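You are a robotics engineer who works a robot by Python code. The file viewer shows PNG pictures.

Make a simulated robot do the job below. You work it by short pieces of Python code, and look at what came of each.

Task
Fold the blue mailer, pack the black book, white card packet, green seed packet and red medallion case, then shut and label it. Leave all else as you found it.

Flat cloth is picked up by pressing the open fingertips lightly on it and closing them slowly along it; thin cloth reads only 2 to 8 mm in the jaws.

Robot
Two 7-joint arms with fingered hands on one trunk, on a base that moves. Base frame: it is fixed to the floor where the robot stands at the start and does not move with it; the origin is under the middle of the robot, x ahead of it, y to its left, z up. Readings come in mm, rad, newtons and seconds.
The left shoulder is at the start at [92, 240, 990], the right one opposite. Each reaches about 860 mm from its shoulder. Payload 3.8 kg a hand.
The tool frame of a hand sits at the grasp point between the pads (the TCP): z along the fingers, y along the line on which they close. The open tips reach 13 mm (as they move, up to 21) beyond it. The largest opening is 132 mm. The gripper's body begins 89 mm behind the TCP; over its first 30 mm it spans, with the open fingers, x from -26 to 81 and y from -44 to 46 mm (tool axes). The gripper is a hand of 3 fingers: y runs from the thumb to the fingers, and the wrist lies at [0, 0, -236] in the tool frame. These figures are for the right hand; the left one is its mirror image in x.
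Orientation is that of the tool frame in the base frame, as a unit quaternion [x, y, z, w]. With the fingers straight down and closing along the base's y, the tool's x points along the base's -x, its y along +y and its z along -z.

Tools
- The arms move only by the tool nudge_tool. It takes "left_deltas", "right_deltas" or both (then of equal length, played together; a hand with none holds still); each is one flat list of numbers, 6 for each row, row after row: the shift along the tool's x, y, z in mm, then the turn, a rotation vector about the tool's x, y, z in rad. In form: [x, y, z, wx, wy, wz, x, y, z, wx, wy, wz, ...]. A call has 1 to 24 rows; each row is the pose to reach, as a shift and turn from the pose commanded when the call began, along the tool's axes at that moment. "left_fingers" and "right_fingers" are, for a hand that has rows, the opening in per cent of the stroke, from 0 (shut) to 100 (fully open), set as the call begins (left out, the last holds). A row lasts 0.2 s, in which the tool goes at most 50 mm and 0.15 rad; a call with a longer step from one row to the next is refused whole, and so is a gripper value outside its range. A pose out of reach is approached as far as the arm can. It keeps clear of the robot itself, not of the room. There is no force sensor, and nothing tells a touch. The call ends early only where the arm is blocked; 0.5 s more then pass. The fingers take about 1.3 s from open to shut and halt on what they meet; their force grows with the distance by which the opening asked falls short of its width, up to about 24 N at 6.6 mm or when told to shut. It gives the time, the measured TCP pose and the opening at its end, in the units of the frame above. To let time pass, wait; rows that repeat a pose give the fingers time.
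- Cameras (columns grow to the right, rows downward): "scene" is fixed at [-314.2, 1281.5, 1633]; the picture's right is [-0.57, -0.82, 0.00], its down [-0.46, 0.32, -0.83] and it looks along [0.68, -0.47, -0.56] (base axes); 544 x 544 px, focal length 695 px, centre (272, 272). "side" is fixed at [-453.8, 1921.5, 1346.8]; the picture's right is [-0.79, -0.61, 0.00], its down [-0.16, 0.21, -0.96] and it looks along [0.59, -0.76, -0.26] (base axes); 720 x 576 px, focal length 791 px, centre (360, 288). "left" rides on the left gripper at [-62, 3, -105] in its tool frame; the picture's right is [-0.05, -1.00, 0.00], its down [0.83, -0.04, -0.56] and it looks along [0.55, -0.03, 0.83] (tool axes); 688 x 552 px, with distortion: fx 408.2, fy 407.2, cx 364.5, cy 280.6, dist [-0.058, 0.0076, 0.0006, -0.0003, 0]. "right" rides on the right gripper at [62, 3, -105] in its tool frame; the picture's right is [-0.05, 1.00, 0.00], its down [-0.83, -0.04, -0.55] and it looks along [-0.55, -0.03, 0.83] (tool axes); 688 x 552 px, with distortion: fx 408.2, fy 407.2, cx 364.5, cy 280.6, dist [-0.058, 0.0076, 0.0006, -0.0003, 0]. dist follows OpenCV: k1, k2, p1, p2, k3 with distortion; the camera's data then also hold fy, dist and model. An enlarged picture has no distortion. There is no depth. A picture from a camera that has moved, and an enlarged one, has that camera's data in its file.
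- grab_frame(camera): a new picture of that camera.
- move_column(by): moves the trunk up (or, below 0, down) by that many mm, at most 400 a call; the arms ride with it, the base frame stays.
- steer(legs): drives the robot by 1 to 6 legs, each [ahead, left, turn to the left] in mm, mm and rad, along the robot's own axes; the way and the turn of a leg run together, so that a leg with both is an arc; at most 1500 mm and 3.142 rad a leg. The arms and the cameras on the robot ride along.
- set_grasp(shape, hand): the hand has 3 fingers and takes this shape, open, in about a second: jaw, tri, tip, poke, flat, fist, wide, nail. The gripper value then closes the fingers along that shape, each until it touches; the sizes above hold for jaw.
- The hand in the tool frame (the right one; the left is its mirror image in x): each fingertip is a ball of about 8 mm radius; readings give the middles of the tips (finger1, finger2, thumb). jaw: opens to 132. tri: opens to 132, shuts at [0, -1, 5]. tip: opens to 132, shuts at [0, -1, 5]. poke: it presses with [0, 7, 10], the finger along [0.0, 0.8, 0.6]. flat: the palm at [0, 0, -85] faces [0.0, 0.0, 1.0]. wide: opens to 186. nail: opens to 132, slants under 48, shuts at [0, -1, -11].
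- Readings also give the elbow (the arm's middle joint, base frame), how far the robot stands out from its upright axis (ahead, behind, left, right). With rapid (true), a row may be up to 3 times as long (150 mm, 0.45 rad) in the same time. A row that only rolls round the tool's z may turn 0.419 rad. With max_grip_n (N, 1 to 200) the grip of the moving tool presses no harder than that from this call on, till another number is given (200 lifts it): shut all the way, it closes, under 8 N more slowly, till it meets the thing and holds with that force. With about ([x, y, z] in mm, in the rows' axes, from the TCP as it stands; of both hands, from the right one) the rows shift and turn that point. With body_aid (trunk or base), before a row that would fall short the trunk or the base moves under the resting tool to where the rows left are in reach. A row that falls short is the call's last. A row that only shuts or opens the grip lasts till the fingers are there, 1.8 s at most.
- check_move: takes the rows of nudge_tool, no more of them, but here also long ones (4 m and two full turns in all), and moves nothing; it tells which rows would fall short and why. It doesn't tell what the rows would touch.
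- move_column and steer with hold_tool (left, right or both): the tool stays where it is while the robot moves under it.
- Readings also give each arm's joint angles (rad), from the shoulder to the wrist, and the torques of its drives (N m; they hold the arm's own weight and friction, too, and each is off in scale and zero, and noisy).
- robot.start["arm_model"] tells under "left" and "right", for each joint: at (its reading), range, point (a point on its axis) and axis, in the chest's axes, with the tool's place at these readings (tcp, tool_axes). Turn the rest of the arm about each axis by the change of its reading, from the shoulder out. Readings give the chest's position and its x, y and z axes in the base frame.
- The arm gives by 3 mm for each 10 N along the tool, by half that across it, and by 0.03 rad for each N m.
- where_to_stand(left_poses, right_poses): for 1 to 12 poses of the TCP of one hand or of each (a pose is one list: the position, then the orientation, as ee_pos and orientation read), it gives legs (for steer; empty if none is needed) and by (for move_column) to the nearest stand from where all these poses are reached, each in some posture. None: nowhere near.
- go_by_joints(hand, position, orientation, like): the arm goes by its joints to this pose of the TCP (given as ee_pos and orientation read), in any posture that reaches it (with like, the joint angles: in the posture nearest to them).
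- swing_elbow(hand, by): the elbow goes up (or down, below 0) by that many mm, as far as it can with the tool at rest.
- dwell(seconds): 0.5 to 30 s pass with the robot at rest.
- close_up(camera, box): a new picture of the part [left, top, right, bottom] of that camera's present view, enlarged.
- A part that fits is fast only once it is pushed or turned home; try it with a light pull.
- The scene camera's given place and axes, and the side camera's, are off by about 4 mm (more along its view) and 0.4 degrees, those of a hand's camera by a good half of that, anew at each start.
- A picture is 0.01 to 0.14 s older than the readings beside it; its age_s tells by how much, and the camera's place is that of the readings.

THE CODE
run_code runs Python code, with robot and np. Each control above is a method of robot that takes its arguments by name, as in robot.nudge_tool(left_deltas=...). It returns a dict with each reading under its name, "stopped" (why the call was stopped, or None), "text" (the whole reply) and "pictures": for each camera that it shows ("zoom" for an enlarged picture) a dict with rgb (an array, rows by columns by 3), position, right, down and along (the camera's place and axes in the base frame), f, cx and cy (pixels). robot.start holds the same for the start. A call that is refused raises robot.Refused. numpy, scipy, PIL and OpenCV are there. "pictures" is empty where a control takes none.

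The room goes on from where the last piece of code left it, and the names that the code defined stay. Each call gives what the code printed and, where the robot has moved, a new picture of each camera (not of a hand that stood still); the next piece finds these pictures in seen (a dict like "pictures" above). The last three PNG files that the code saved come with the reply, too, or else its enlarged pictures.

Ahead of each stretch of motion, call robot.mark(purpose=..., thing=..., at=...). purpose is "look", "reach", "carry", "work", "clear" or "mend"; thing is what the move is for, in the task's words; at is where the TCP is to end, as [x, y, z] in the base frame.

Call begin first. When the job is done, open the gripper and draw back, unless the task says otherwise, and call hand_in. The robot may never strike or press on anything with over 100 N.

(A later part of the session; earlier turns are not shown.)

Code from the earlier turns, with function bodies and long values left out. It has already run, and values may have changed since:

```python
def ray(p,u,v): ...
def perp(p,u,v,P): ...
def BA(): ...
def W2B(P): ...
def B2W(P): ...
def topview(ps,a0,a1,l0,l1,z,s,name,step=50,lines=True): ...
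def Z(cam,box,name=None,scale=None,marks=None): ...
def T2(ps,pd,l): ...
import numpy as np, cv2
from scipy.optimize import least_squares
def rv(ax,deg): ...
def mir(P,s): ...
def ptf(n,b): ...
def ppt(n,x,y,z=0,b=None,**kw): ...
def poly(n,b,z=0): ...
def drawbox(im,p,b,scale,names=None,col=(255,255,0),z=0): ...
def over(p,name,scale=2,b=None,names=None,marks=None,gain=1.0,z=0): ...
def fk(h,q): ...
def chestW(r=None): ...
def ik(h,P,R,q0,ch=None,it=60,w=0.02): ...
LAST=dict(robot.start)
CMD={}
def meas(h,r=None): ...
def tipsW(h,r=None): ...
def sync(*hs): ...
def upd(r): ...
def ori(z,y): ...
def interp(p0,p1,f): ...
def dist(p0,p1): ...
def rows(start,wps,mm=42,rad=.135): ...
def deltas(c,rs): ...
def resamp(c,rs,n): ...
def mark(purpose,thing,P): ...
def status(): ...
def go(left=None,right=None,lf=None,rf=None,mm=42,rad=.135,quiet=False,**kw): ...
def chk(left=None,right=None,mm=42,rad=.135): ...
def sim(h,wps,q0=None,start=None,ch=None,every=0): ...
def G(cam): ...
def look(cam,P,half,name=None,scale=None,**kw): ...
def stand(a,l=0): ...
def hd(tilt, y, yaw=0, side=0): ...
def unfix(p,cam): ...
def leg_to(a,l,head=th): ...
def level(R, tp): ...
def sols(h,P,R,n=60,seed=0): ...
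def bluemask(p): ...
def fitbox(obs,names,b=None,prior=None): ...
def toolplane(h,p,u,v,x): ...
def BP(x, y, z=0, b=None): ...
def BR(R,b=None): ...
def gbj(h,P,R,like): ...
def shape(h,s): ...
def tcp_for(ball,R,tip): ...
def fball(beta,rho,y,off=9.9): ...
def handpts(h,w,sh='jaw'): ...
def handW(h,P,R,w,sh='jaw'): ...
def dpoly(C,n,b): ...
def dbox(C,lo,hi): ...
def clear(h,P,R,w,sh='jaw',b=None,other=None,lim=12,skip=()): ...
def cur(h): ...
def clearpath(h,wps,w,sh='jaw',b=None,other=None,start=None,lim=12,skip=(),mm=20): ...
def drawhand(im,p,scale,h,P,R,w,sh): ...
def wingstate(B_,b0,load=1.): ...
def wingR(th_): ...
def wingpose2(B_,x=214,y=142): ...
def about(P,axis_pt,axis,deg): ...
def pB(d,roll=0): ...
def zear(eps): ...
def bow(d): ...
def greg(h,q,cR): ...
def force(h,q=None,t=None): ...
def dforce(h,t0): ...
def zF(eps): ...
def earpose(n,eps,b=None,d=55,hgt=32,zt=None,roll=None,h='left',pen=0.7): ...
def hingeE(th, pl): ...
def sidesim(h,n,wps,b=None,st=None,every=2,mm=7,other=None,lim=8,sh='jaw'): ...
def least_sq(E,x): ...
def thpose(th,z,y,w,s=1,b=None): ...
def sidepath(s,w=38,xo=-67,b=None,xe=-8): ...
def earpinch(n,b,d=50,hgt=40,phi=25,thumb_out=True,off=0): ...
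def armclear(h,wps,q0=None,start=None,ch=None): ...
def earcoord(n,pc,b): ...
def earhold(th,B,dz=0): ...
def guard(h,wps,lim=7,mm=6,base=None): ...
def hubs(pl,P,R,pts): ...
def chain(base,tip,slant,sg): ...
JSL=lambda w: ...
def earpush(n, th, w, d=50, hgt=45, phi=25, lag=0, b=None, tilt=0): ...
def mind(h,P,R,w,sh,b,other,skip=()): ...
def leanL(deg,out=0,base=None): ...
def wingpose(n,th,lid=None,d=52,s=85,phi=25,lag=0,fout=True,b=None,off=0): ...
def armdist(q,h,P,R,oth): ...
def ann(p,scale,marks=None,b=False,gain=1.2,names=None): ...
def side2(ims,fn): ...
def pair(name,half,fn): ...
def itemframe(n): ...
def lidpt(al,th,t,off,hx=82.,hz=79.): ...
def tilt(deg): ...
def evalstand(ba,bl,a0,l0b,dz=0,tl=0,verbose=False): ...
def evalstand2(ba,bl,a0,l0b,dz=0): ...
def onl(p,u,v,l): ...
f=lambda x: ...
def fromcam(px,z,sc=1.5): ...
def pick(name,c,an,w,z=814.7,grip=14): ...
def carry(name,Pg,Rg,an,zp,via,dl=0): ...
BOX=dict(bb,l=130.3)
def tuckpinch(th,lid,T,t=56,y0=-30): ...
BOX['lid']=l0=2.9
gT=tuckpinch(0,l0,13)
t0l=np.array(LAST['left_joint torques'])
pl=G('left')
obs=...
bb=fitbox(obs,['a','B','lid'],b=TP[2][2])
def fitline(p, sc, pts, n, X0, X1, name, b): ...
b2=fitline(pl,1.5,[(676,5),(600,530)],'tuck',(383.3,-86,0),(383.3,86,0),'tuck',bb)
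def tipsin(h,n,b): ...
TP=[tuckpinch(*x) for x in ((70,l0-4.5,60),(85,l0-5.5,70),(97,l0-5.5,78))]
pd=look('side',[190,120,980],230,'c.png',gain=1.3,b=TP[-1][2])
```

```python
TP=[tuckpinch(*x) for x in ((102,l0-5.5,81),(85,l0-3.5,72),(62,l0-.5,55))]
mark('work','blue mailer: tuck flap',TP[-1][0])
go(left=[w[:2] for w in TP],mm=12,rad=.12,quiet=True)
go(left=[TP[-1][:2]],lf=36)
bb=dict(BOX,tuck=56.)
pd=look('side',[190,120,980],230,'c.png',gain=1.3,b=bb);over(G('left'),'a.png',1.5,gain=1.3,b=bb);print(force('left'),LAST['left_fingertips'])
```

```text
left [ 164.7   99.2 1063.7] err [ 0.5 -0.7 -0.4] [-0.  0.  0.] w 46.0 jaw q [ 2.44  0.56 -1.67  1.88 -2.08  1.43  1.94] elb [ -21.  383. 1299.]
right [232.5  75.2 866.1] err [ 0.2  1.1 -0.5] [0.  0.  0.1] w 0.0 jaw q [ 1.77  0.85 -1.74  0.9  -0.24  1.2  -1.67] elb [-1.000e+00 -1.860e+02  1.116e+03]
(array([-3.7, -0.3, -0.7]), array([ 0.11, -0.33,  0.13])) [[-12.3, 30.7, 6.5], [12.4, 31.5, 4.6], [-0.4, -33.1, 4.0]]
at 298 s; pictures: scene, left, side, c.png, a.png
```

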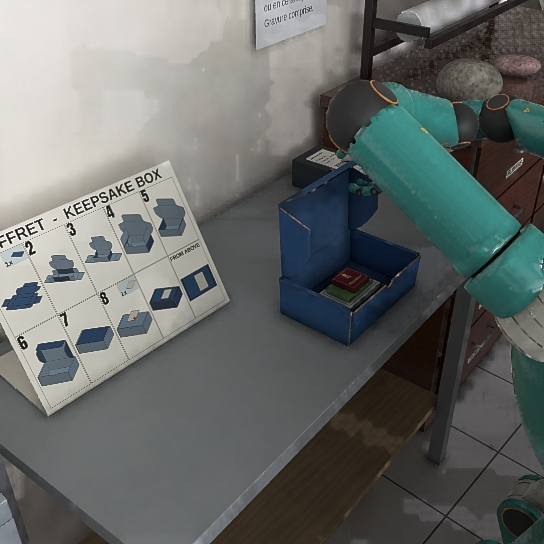

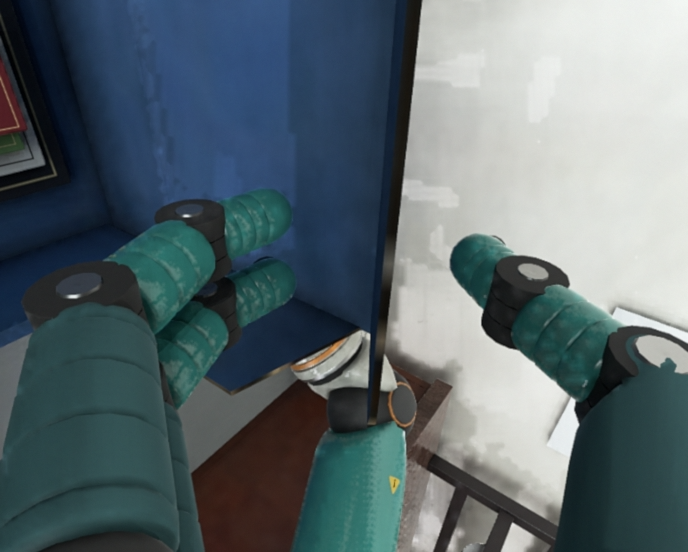

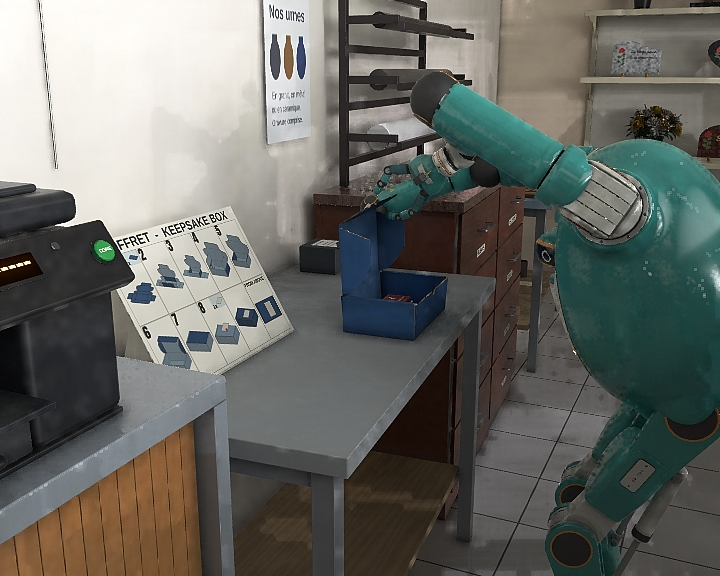

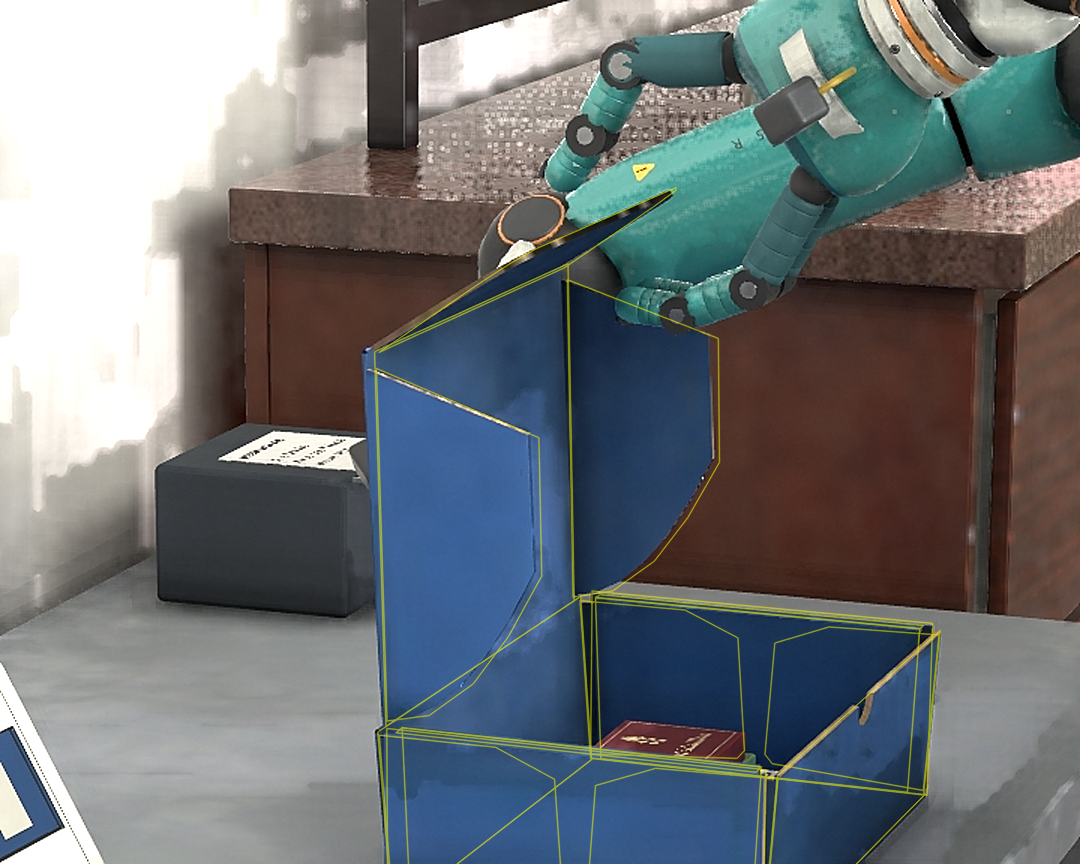

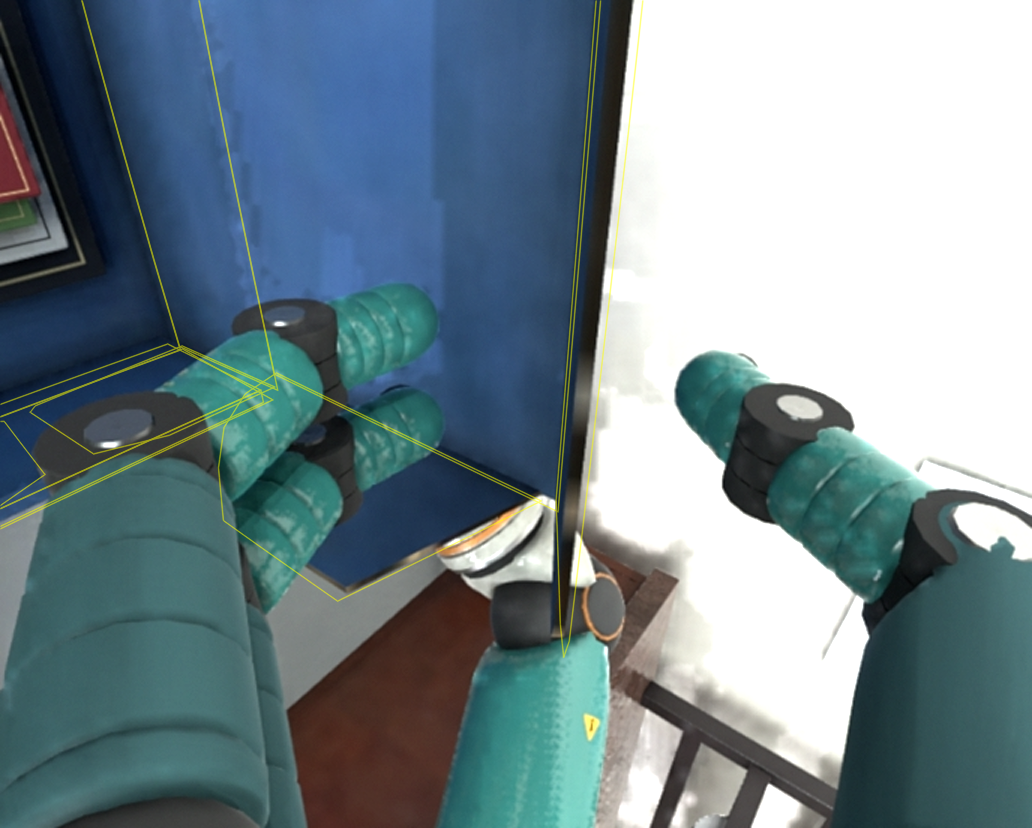

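```python
pl=G('left')
obs=[(pd,1.5,366,350,'lid',(311.7,112.3,0)),(pd,1.5,532,434,'wL',(280.7,181,0)),(pd,1.5,712,336,'wR',(280.7,-181,0)),(pd,1.5,379,730,'B',(156.7,121,0)),(pd,1.5,765,773,'SL',(-80.4,202.8,0)),(pd,1.5,928,795,'base',(-80.4,-124,0)),(pl,1.5,347,589,'wR',(280.7,-181,0))]
bb=fitbox(obs,['a','B','lid'],b=bb);bb=fitline(pl,1.5,[(622,5),(570,510)],'tuck',(383.3,-86,0),(383.3,86,0),'tuck',bb)
BOX=dict(bb);ph0,th0=BOX['lid'],BOX['tuck']
FT=np.array([0,31.1,5.5])
def pushpose(ph,th,T,y0=-35,t=None,extra=0.,b=None):
    b=dict(b or BOX,lid=ph,tuck=th);rel=(ph+th-T)-(ph0+th0-22)
    if t is None: t=55-np.radians(rel)*8.8
    F=5.3*(th-th0)/t;nail=2*np.clip(1-rel/70,0,1);R=BR(tilt(T))
    return ppt('tuck',310.6+t,y0,-(9.7+nail-.6*F-extra),b=b)-R@FT,R,b,t
PP=[pushpose(*x) for x in ((ph0,th0,22),(12,65,21),(24,73,21),(34,82,23),(44,91,26),(52,97,29),(58,99.5,31),(64,100,33),(69,100,34),(74,100,35))]
P0,R0=CMD['left'];Rl=PP[0][1];n0=-ptf('tuck',PP[0][2])[0][:,2]
wl=[(P0-R0[:,2]*30,R0,16),(P0-R0[:,2]*32+[8,-2,35],interp((P0,R0),(P0,Rl),.5)[1],24),(PP[0][0]+[-22,0,28],Rl,24),(PP[0][0]+n0*9,Rl,16),PP[0][:2]]
clearpath('left',wl,46,lim=8,mm=8);ql=armclear('left',wl)
for w in PP:
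    ql,e,a,pts=ik('left',w[0],w[1],ql);tip=(ppt('tuck',383.3,0,0,b=w[2])-ptf('F',BOX)[1])@ptf('F',BOX)[0]
    print(w[0].round(0),round(w[3]),ql.round(2),round(e,1),'tip vs F: above',round(-tip[0]-156.6,1),'inside',round(tip[2]-2.8,1),clear('left',w[0],w[1],46,'jaw',w[2],cur('right'),lim=10))
chk(left=[w[:2] for w in wl+PP])
```

```text
{'a': 126.1, 'B': 85.2, 'lid': 2.2} res [0.6 0.1 0.3 1.3 1.3 0.3 2.3]
tuck [60.4] [-0.2  0.2]
   [ 207.   95. 1093.] ['tuck:f2T 7']
   [ 205.   95. 1089.] ['tuck:f1T 2']
arm-cabinet (np.float64(440.0), array([ 140.,  100., 1081.]), array([ -32.,  385., 1312.])) worst 0.0 margins [0.49 0.87 0.94 0.57 0.83 0.47 1.04] q [ 2.37  0.48 -1.47  1.18 -1.47  1.49  1.19]
[ 205.   95. 1089.] 55 [ 2.37  0.48 -1.47  1.18 -1.47  1.49  1.19] 0.0 tip vs F: above 184.2 inside 125.7 ['tuck:f1T 2']
[ 173.   95. 1075.] 53 [ 2.37  0.53 -1.47  1.34 -1.46  1.48  1.31] 0.0 tip vs F: above 169.0 inside 90.6 ['tuck:f1T 2']
[ 138.   95. 1049.] 50 [ 2.36  0.56 -1.48  1.53 -1.48  1.45  1.46] 0.0 tip vs F: above 139.1 inside 53.7 ['tuck:f2T 1']
[ 116.   95. 1022.] 47 [ 2.34  0.57 -1.51  1.67 -1.54  1.41  1.6 ] 0.0 tip vs F: above 106.0 inside 31.8 ['lid:thT 9', 'tuck:f1T -0']
[101.  96. 995.] 44 [ 2.33  0.56 -1.55  1.79 -1.64  1.37  1.74] 0.0 tip vs F: above 71.1 inside 19.5 ['lid:thT 7', 'tuck:f1T -2']
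[ 92.  96. 974.] 43 [ 2.32  0.54 -1.59  1.86 -1.73  1.36  1.85] 0.0 tip vs F: above 44.6 inside 15.0 ['lid:thT 6', 'tuck:f1T -2']
[ 87.  96. 959.] 42 [ 2.31  0.52 -1.62  1.9  -1.8   1.36  1.92] 0.0 tip vs F: above 26.7 inside 12.6 ['lid:thT 6', 'tuck:f1T -2']
[ 82.  96. 944.] 41 [ 2.3   0.49 -1.65  1.94 -1.87  1.36  2.  ] 0.0 tip vs F: above 10.1 inside 10.1 ['lid:thT 5', 'tuck:f1T -3']
[ 78.  96. 931.] 41 [ 2.28  0.47 -1.66  1.96 -1.91  1.37  2.04] 0.0 tip vs F: above -3.7 inside 8.8 ['lid:thT 3', 'tuck:f2T -3']
[ 76.  96. 919.] 40 [ 2.26  0.45 -1.69  1.97 -1.96  1.38  2.08] 0.0 tip vs F: above -17.5 inside 8.7 ['lid:thT 2', 'tuck:f1T -3']
every row is in reach
left fingertips at the last pose, as now bent (base frame): [[465.0, 469.0, 896.0], [471.0, 446.0, 897.0], [517.0, 472.0, 934.0]]
at 298 s; pictures: scene, side
```

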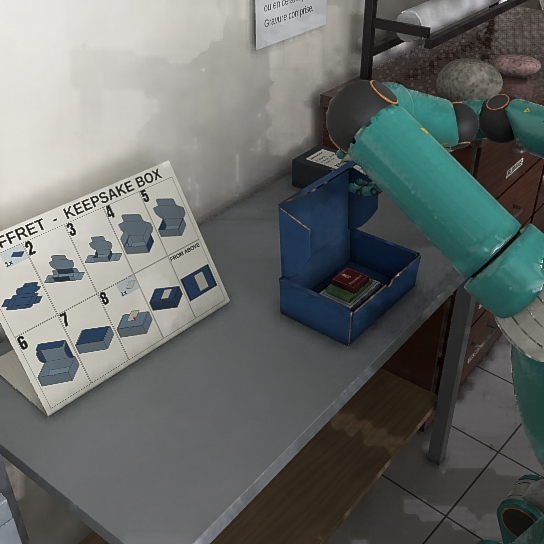

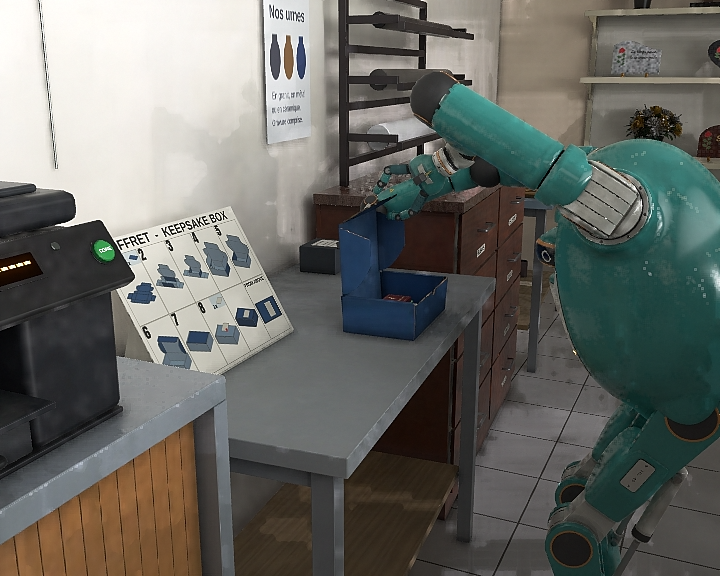

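```python
mark('reach','blue mailer: lid',PP[0][0])
go(left=wl,quiet=True)
mark('work','blue mailer: lid',PP[4][0])
go(left=[w[:2] for w in PP[1:5]],mm=14,rad=.1)
bb=PP[4][2]
pd=look('side',[130,130,930],200,'c.png',gain=1.3,b=bb);over(G('left'),'a.png',1.5,gain=1.3,b=bb);print(force('left'))
```

```text
left [ 99.4  94.8 996.4] err [-1.5 -0.7  1.8] [-0.1  0.  -0.2] w 47.8 jaw q [ 2.35  0.56 -1.54  1.79 -1.63  1.38  1.73] elb [  -6.  389. 1267.]
right [232.2  75.2 865.8] err [ 0.   1.1 -0.8] [0.  0.  0.1] w 0.0 jaw q [ 1.78  0.87 -1.74  0.92 -0.24  1.19 -1.66] elb [ 1.000e+00 -1.890e+02  1.112e+03]
(array([-0.7, -1. , -2.8]), array([ 0.05, -0.44, -0.04]))
at 304 s; pictures: scene, left, side, c.png, a.png
```

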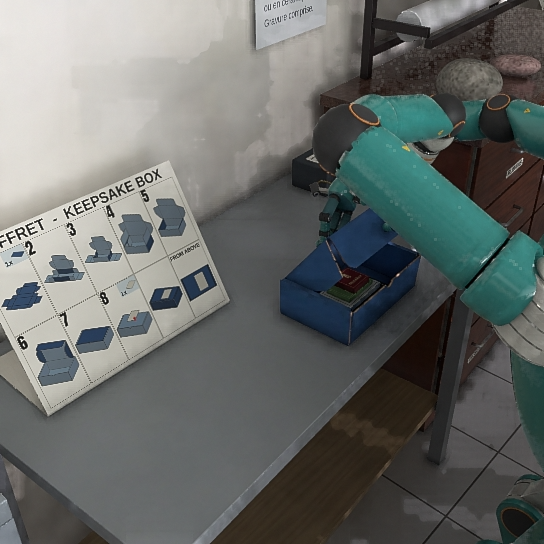

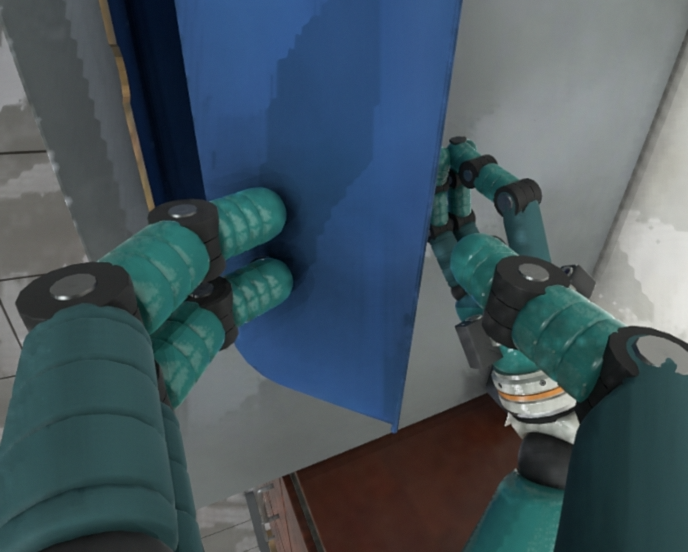

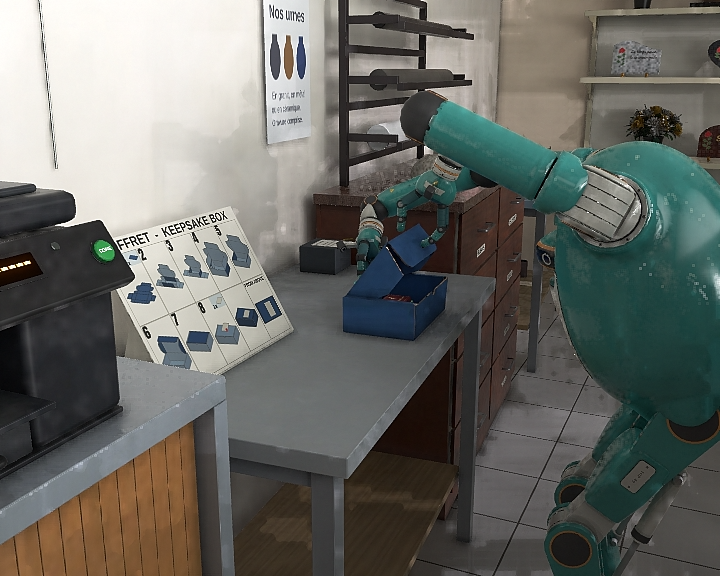

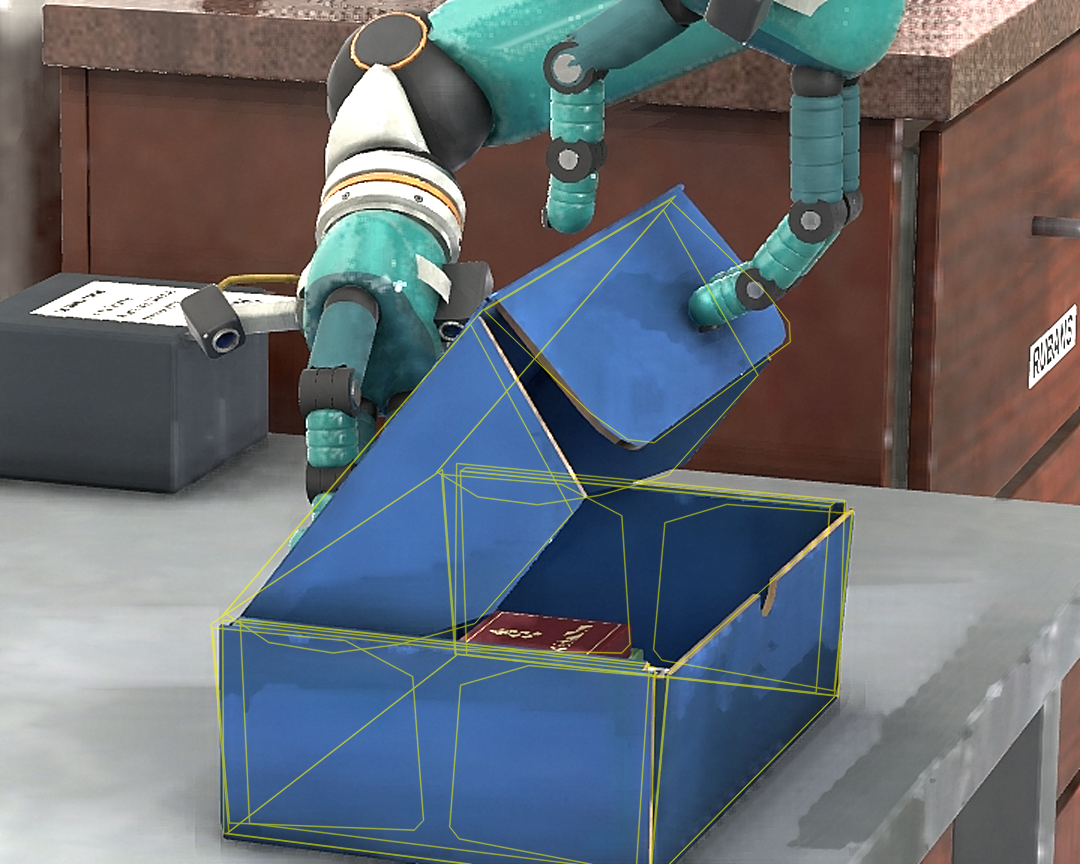

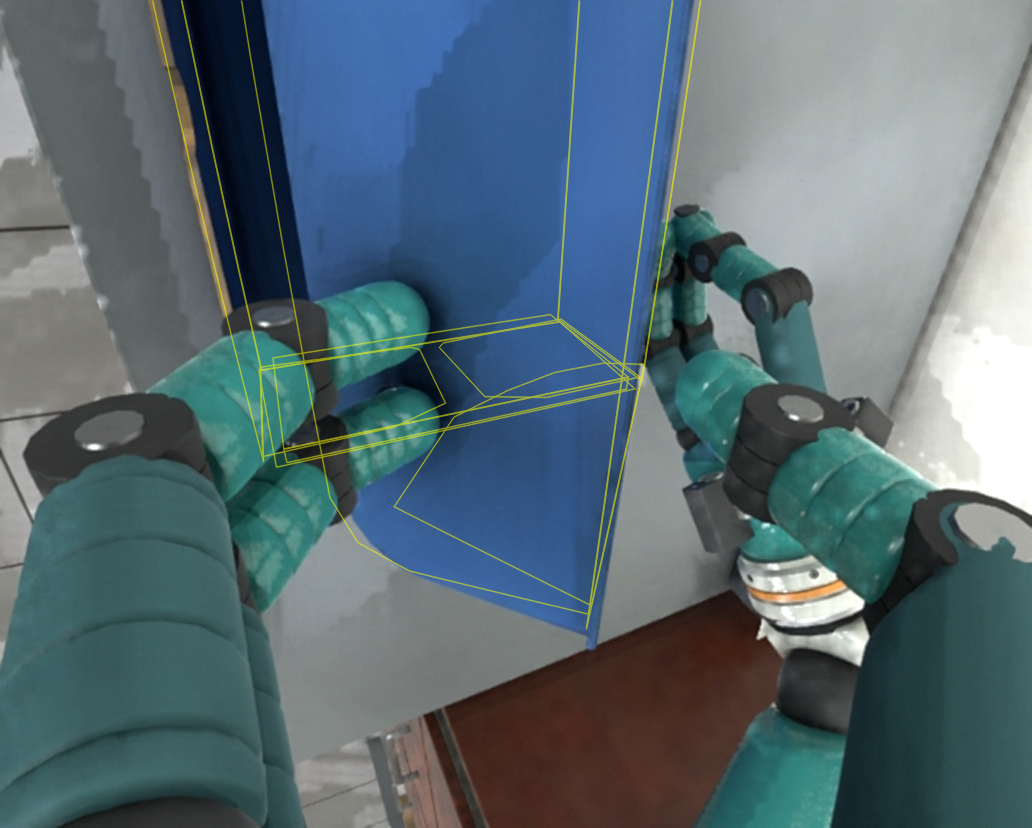

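```python
pl=G('left');ps=look('scene',[130,130,900],170,'b.png',gain=1.3,b=False)
obs=[(pd,1.5,489,300,'lid',(311.7,112.3,0)),(pd,1.5,681,187,'lid',(311.7,-112.3,0)),(pl,1.5,593,648,'lid',(311.7,-112.3,0)),(pd,1.5,586,495,'wL',(280.7,181,0)),(pd,1.5,225,624,'B',(156.7,121,0)),(pd,1.5,651,670,'SL',(-80.4,202.8,0)),(pd,1.5,839,694,'base',(-80.4,-124,0)),(pd,1.5,224,837,'base',(80.4,124,0)),(pd,1.5,667,675,'F',(-156.6,121,0)),(pd,1.5,851,511,'F',(-156.6,-121,0))]
b1=fitbox(obs,['a','B','lid','F'],b=bb)
b2=fitline(pl,1.5,[(264,5),(305,290)],'tuck',(383.3,-86,-1.4),(383.3,86,-1.4),'tuck',b1)
b3=fitline(pd,1.5,[(670,428),(750,372)],'tuck',(383.3,-86,0),(383.3,86,0),'tuck',b1)
print((tipsin('left','tuck',b2)-[310.6,0,0]).round(1),tipsin('right','B',b2).round(1))
over(pd,'c.png',1.5,b=b2,gain=1.3)
```

```text
{'a': 126.4, 'B': 90.4, 'lid': 36.3, 'F': 86.2} res [1.1 0.9 1.5 1.  1.4 1.4 0.6 1.4 0.4 1. ]
tuck [100.3] [-0.4  0.4]
tuck [103.6] [0.3 1.2]
[[ 47.1 -23.6 -11.4]
 [ 45.3 -46.7 -12.2]
 [-15.5 -35.4  10.6]] [[136.9 -50.8 -38.9]
 [139.3 -53.9 -15.9]
 [144.1 -49.1 -27.7]]
at 304 s; pictures: b.png, c.png
```

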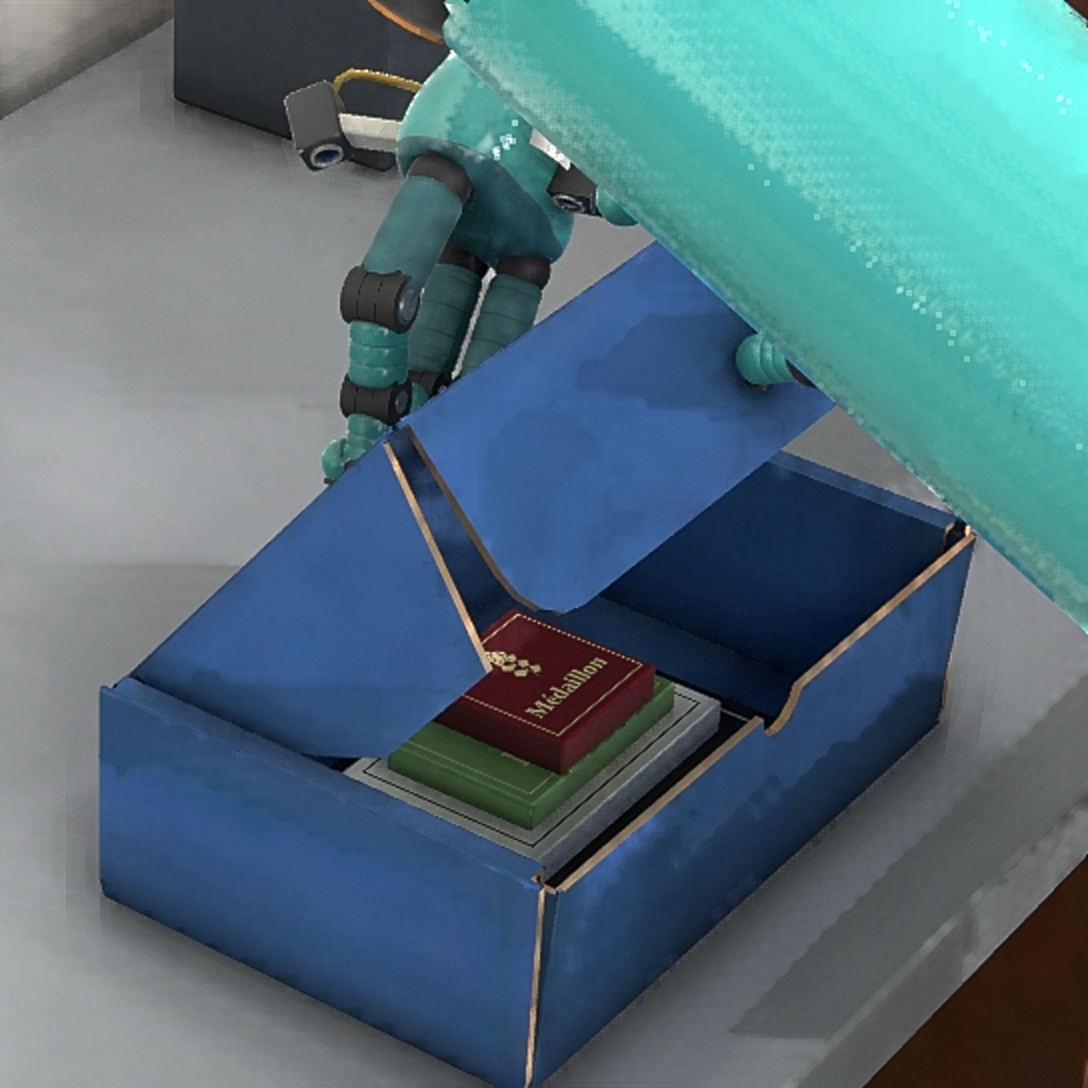

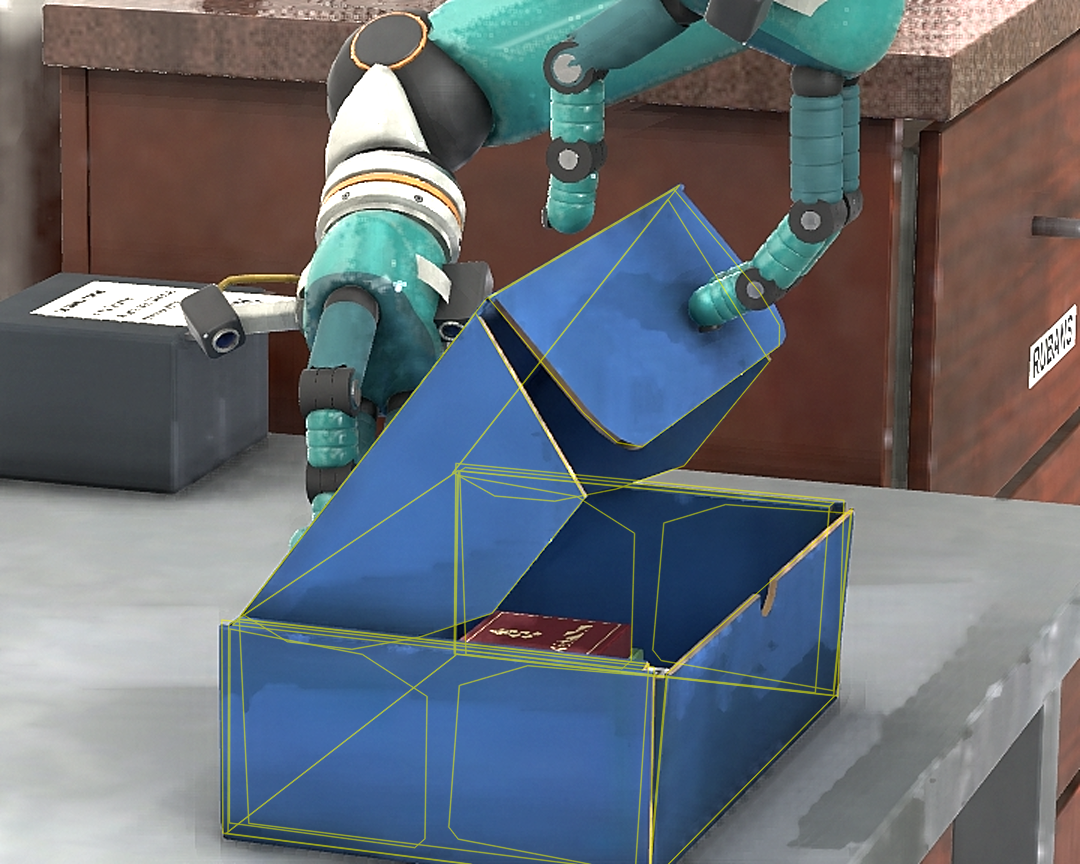

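```python
BOX=dict(b2);Rt_,tt_=ptf('tuck',BOX);cq=(CMD['left'][0]+CMD['left'][1]@FT-tt_)@Rt_-[310.6,0,0];print(cq)
rel0=BOX['lid']+BOX['tuck']-26
def pushpose2(ph,th,T,da=0.,ex=0.):
    b=dict(BOX,lid=ph,tuck=th,a=BOX['a']+da);R=BR(tilt(T));t=cq[0]-np.radians(ph+th-T-rel0)*8.3
    return ppt('tuck',310.6+t,cq[1],cq[2]+ex,b=b)-R@FT,R,b,t
def report(w):
    Rf,tf=ptf('F',w[2]);tip=(ppt('tuck',383.3,0,0,b=w[2])-tf)@Rf
    print(w[0].round(1),round(w[3],1),'tip vs F: above',round(-tip[0]-156.6,1),'inside',round(tip[2]-2.8,1),clear('left',w[0],w[1],47,'jaw',w[2],cur('right'),lim=10))
PP=[pushpose2(*x) for x in ((43,101,28,.5,.2),(50,102,30,1,.4),(57,102.5,32,1.5,.5),(64,102.5,34,1.5,.5),(70,102.5,35,1.5,.5))]
for w in PP: report(w)
Pr,Rr=CMD['right']
mark('work','blue mailer: lid',PP[2][0])
go(left=[w[:2] for w in PP[:3]],right=[(Pr+[-5.5,0,0],Rr),(Pr+[-5.5,0,0],Rr),(Pr+[-5.5,0,0],Rr),(Pr+[-5.5,0,0],Rr)],mm=12,rad=.1)
bb=PP[2][2]
pd=look('side',[110,130,890],160,'c.png',gain=1.3,b=bb);over(G('left'),'a.png',1.5,gain=1.3,b=bb);ps=look('scene',[100,130,880],150,'b.png',gain=1.3,b=False);print(force('left'))
```

```text
[ 45.33683718 -35.0029425   -8.64068879]
[ 91.4  95.6 979.8] 44.5 tip vs F: above 51.8 inside 15.4 ['lid:thT 6', 'tuck:f2T -0']
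[ 83.7  95.7 963.3] 43.7 tip vs F: above 33.1 inside 10.0 ['lid:thT 5', 'tuck:f1T -1']
[ 77.6  95.8 946.4] 42.9 tip vs F: above 14.2 inside 6.4 ['lid:thT 4', 'tuck:f2T -1']
[ 72.6  95.8 929. ] 42.2 tip vs F: above -4.6 inside 4.5 ['lid:thT 2', 'tuck:f2T -1']
[ 70.3  95.9 913.6] 41.4 tip vs F: above -20.9 inside 4.8 ['F:f2T 4', 'lid:thT -0', 'tuck:f1T -1']
left [ 77.   94.3 946.9] err [-0.5 -1.5  0.5] [-0.1 -0.2 -0.2] w 48.4 jaw q [ 2.33  0.5  -1.64  1.95 -1.83  1.36  1.99] elb [  -2.  371. 1251.]
right [227.1  72.8 866.4] err [ 0.4 -1.4 -0.2] [0.1 0.1 0.1] w 0.0 jaw q [ 1.79  0.89 -1.74  0.97 -0.25  1.17 -1.66] elb [  -4. -194. 1113.]
(array([-1.4,  0.4, -1.6]), array([ 0.09, -0.45,  0.03]))
at 306 s; pictures: scene, right, left, side, c.png, a.png, b.png
```

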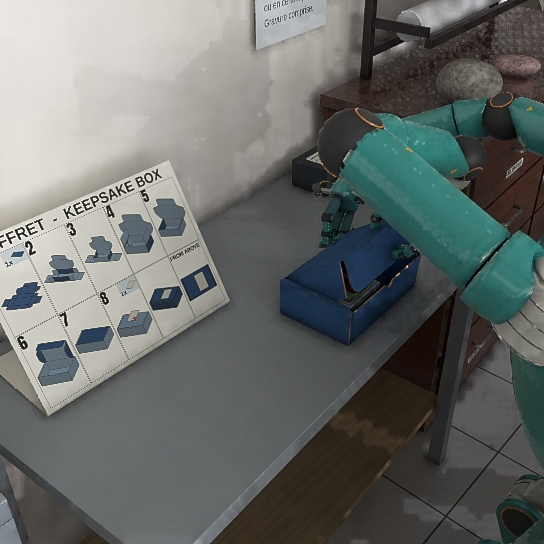

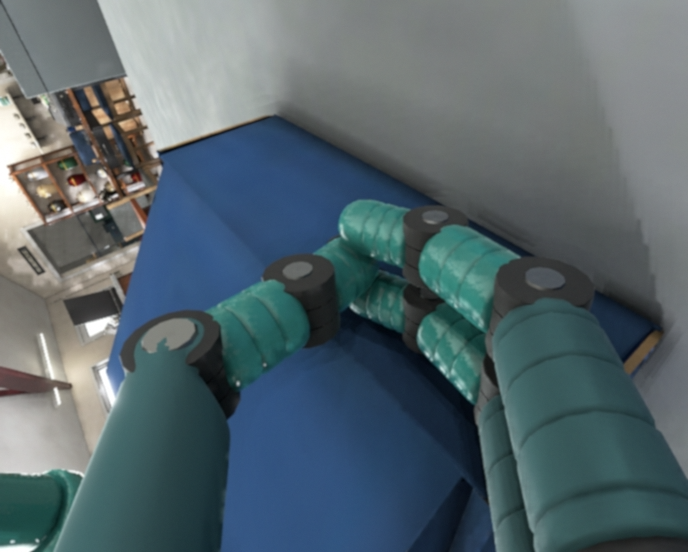

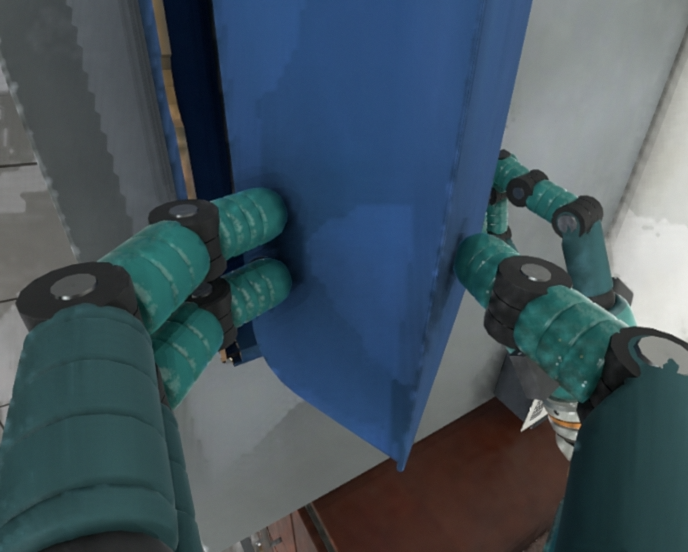

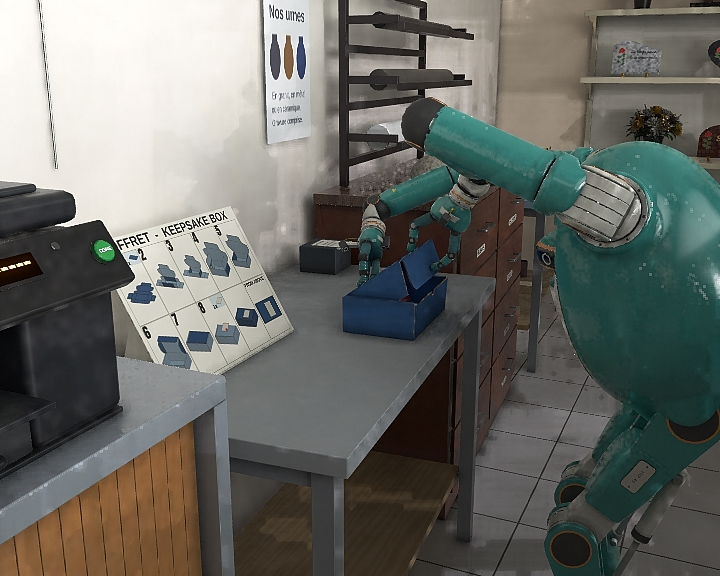

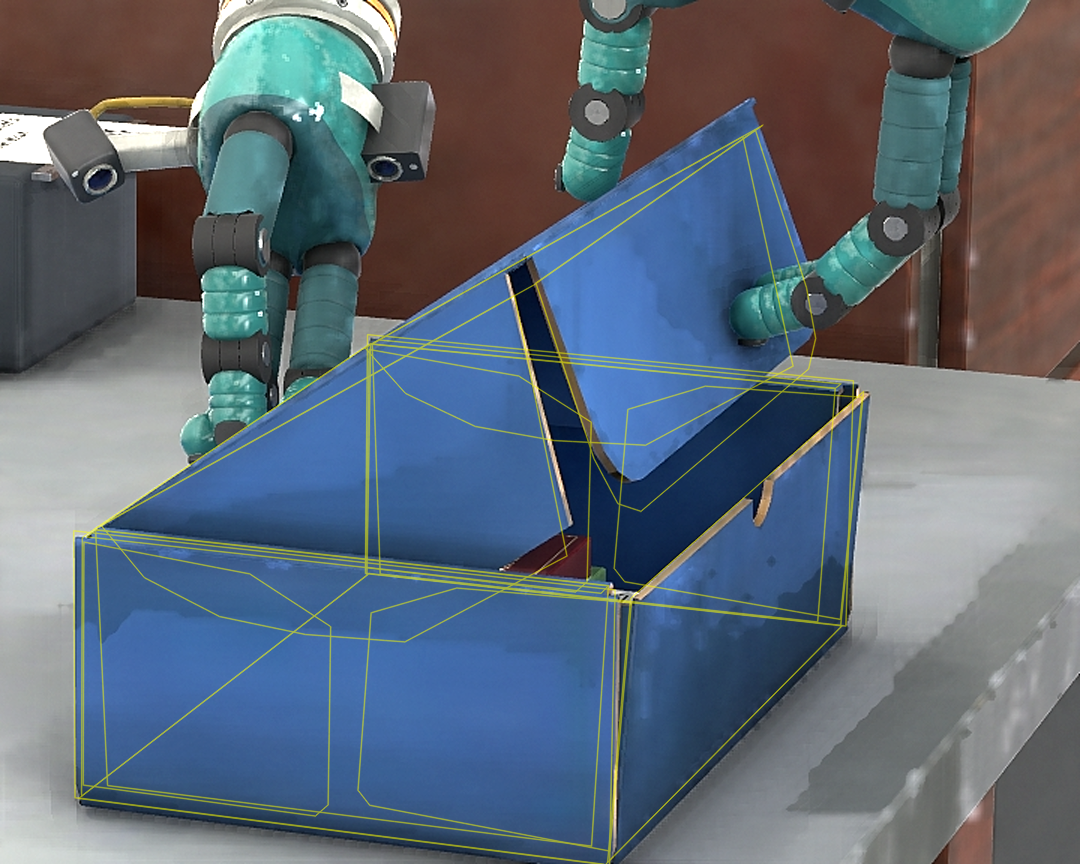

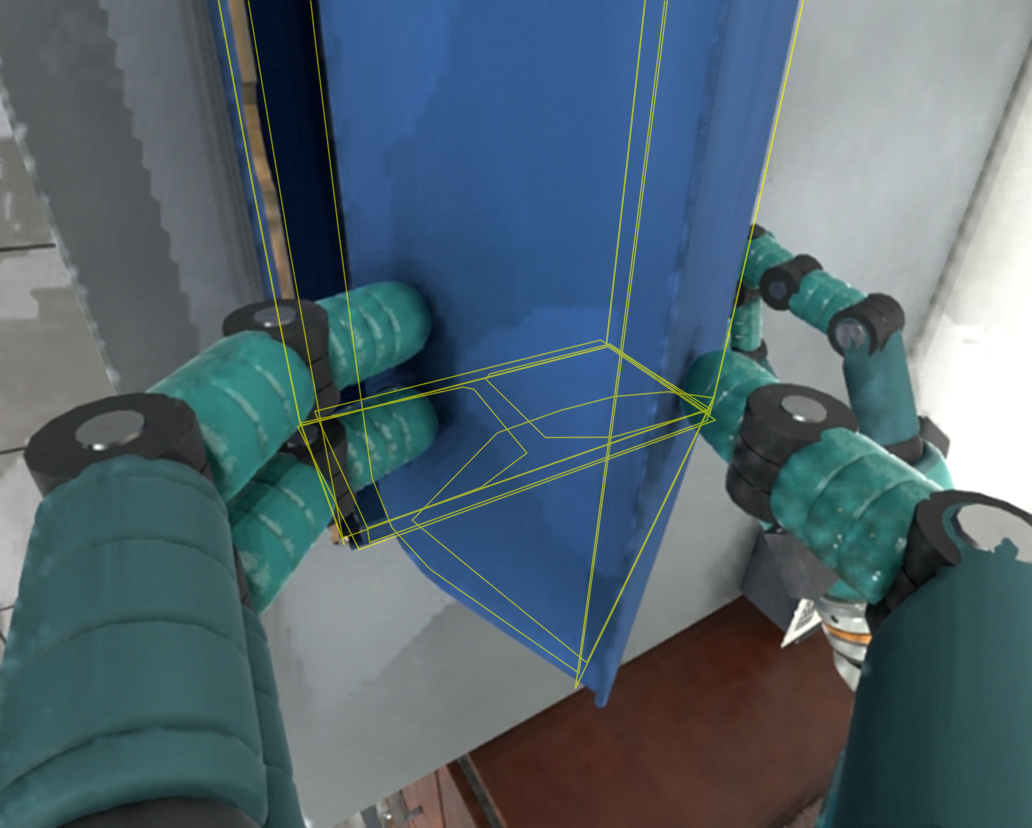

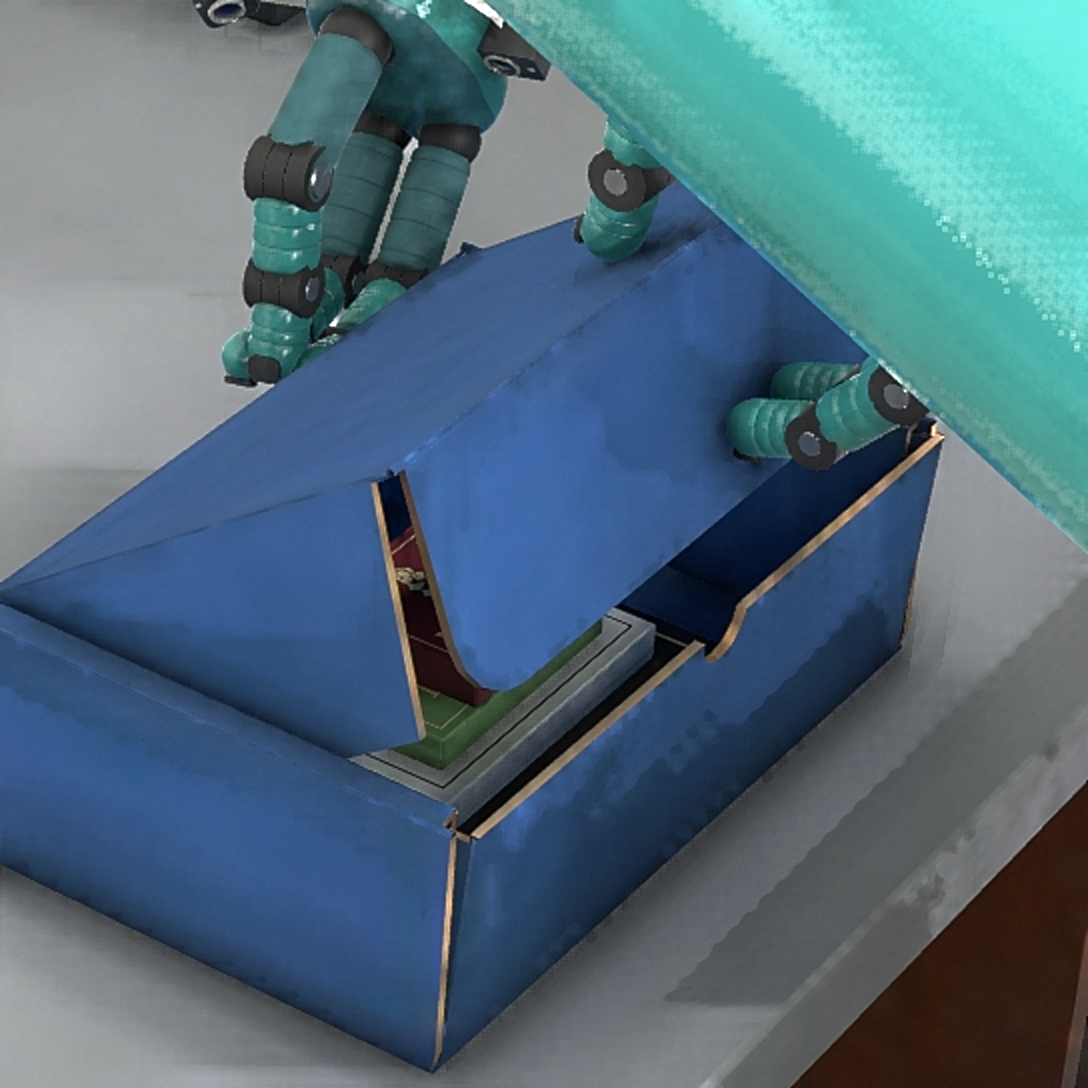

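```python
pl=G('left')
obs=[(pd,1.5,523,259,'lid',(311.7,112.3,0)),(pd,1.5,753,100,'lid',(311.7,-112.3,0)),(pl,1.5,601,706,'lid',(311.7,-112.3,0)),(ps,2,394,473,'lid',(311.7,112.3,0)),(pd,1.5,571,523,'wL',(280.7,181,0)),(ps,2,421,737,'wL',(280.7,181,0)),(pd,1.5,83,536,'B',(156.7,121,0)),(pd,1.5,612,594,'SL',(-80.4,202.8,0)),(pd,1.5,849,626,'base',(-80.4,-124,0)),(pd,1.5,79,803,'base',(80.4,124,0)),(pd,1.5,634,599,'F',(-156.6,121,0)),(pd,1.5,867,393,'F',(-156.6,-121,0)),(ps,2,473,836,'F',(-156.6,121,0)),(ps,2,940,436,'F',(-156.6,-121,0)),(ps,2,435,1071,'base',(-80.4,124,0)),(pl,1.5,337,542,'F',(-156.6,-121,0))]
b1=fitbox(obs,['a','l','yaw','B','lid','F','wL'],b=bb)
b2=fitline(pl,1.5,[(321,5),(350,280)],'tuck',(383.3,-86,0),(383.3,86,0),'tuck',b1)
b3=fitline(pd,1.5,[(670,452),(760,380)],'tuck',(383.3,-86,0),(383.3,86,0),'tuck',b1)
b4=fitline(ps,2,[(540,667),(740,510)],'tuck',(383.3,-86,-1.4),(383.3,86,-1.4),'tuck',b1)
print((tipsin('left','tuck',b2)-[310.6,0,0]).round(1),(tipsin('left','lid',b2)-[310.6,0,0]).round(1),tipsin('right','B',b2).round(1))
over(pd,'c.png',1.5,b=b2,gain=1.3,names=['tuck','F','lid','wL']);over(ps,'b.png',2,b=b2,gain=1.3,names=['tuck','F','lid','wL'])
for t_ in (100,102,104,106):
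    for ph in (60,63,66): 
        b=dict(b2,tuck=t_,lid=ph);Rf,tf=ptf('F',b);tip=(ppt('tuck',383.3,0,0,b=b)-tf)@Rf;print((t_,ph),round(-tip[0]-156.6,1),round(tip[2]-2.8,1),end=' | ')
    print()
```

```text
{'a': 126.8, 'l': 131.6, 'yaw': -0.7, 'B': 91.1, 'lid': 52.9, 'F': 86.1, 'wL': 88.4} res [0.7 0.4 0.8 1.2 1.2 1.2 1.4 1.4 0.4 1.4 0.5 0.2 0.4 1.1 0.3 0.4]
tuck [102.5] [-0.3  0.3]
tuck [105.1] [-0.2  0.2]
tuck [103.8] [-0.9  0.9]
[[ 53.1 -25.9  -6.8]
 [ 52.4 -50.2  -7.5]
 [ -2.7 -37.5  29.1]] [[ -4.9 -25.9  53.3]
 [ -4.1 -50.2  52.8]
 [-27.8 -37.5  -8.9]] [[137.1 -54.3 -34.3]
 [139.9 -57.5 -11.3]
 [144.5 -52.6 -23.2]]
(100, 60) 5.5 1.5 | (100, 63) -2.8 0.8 | (100, 66) -11.1 0.6 | 
(102, 60) 4.5 3.8 | (102, 63) -3.6 3.2 | (102, 66) -11.8 3.1 | 
(104, 60) 3.7 6.2 | (104, 63) -4.3 5.7 | (104, 66) -12.4 5.5 | 
(106, 60) 2.9 8.6 | (106, 63) -5.0 8.1 | (106, 66) -12.9 8.0 |
at 306 s; pictures: c.png, b.png
```

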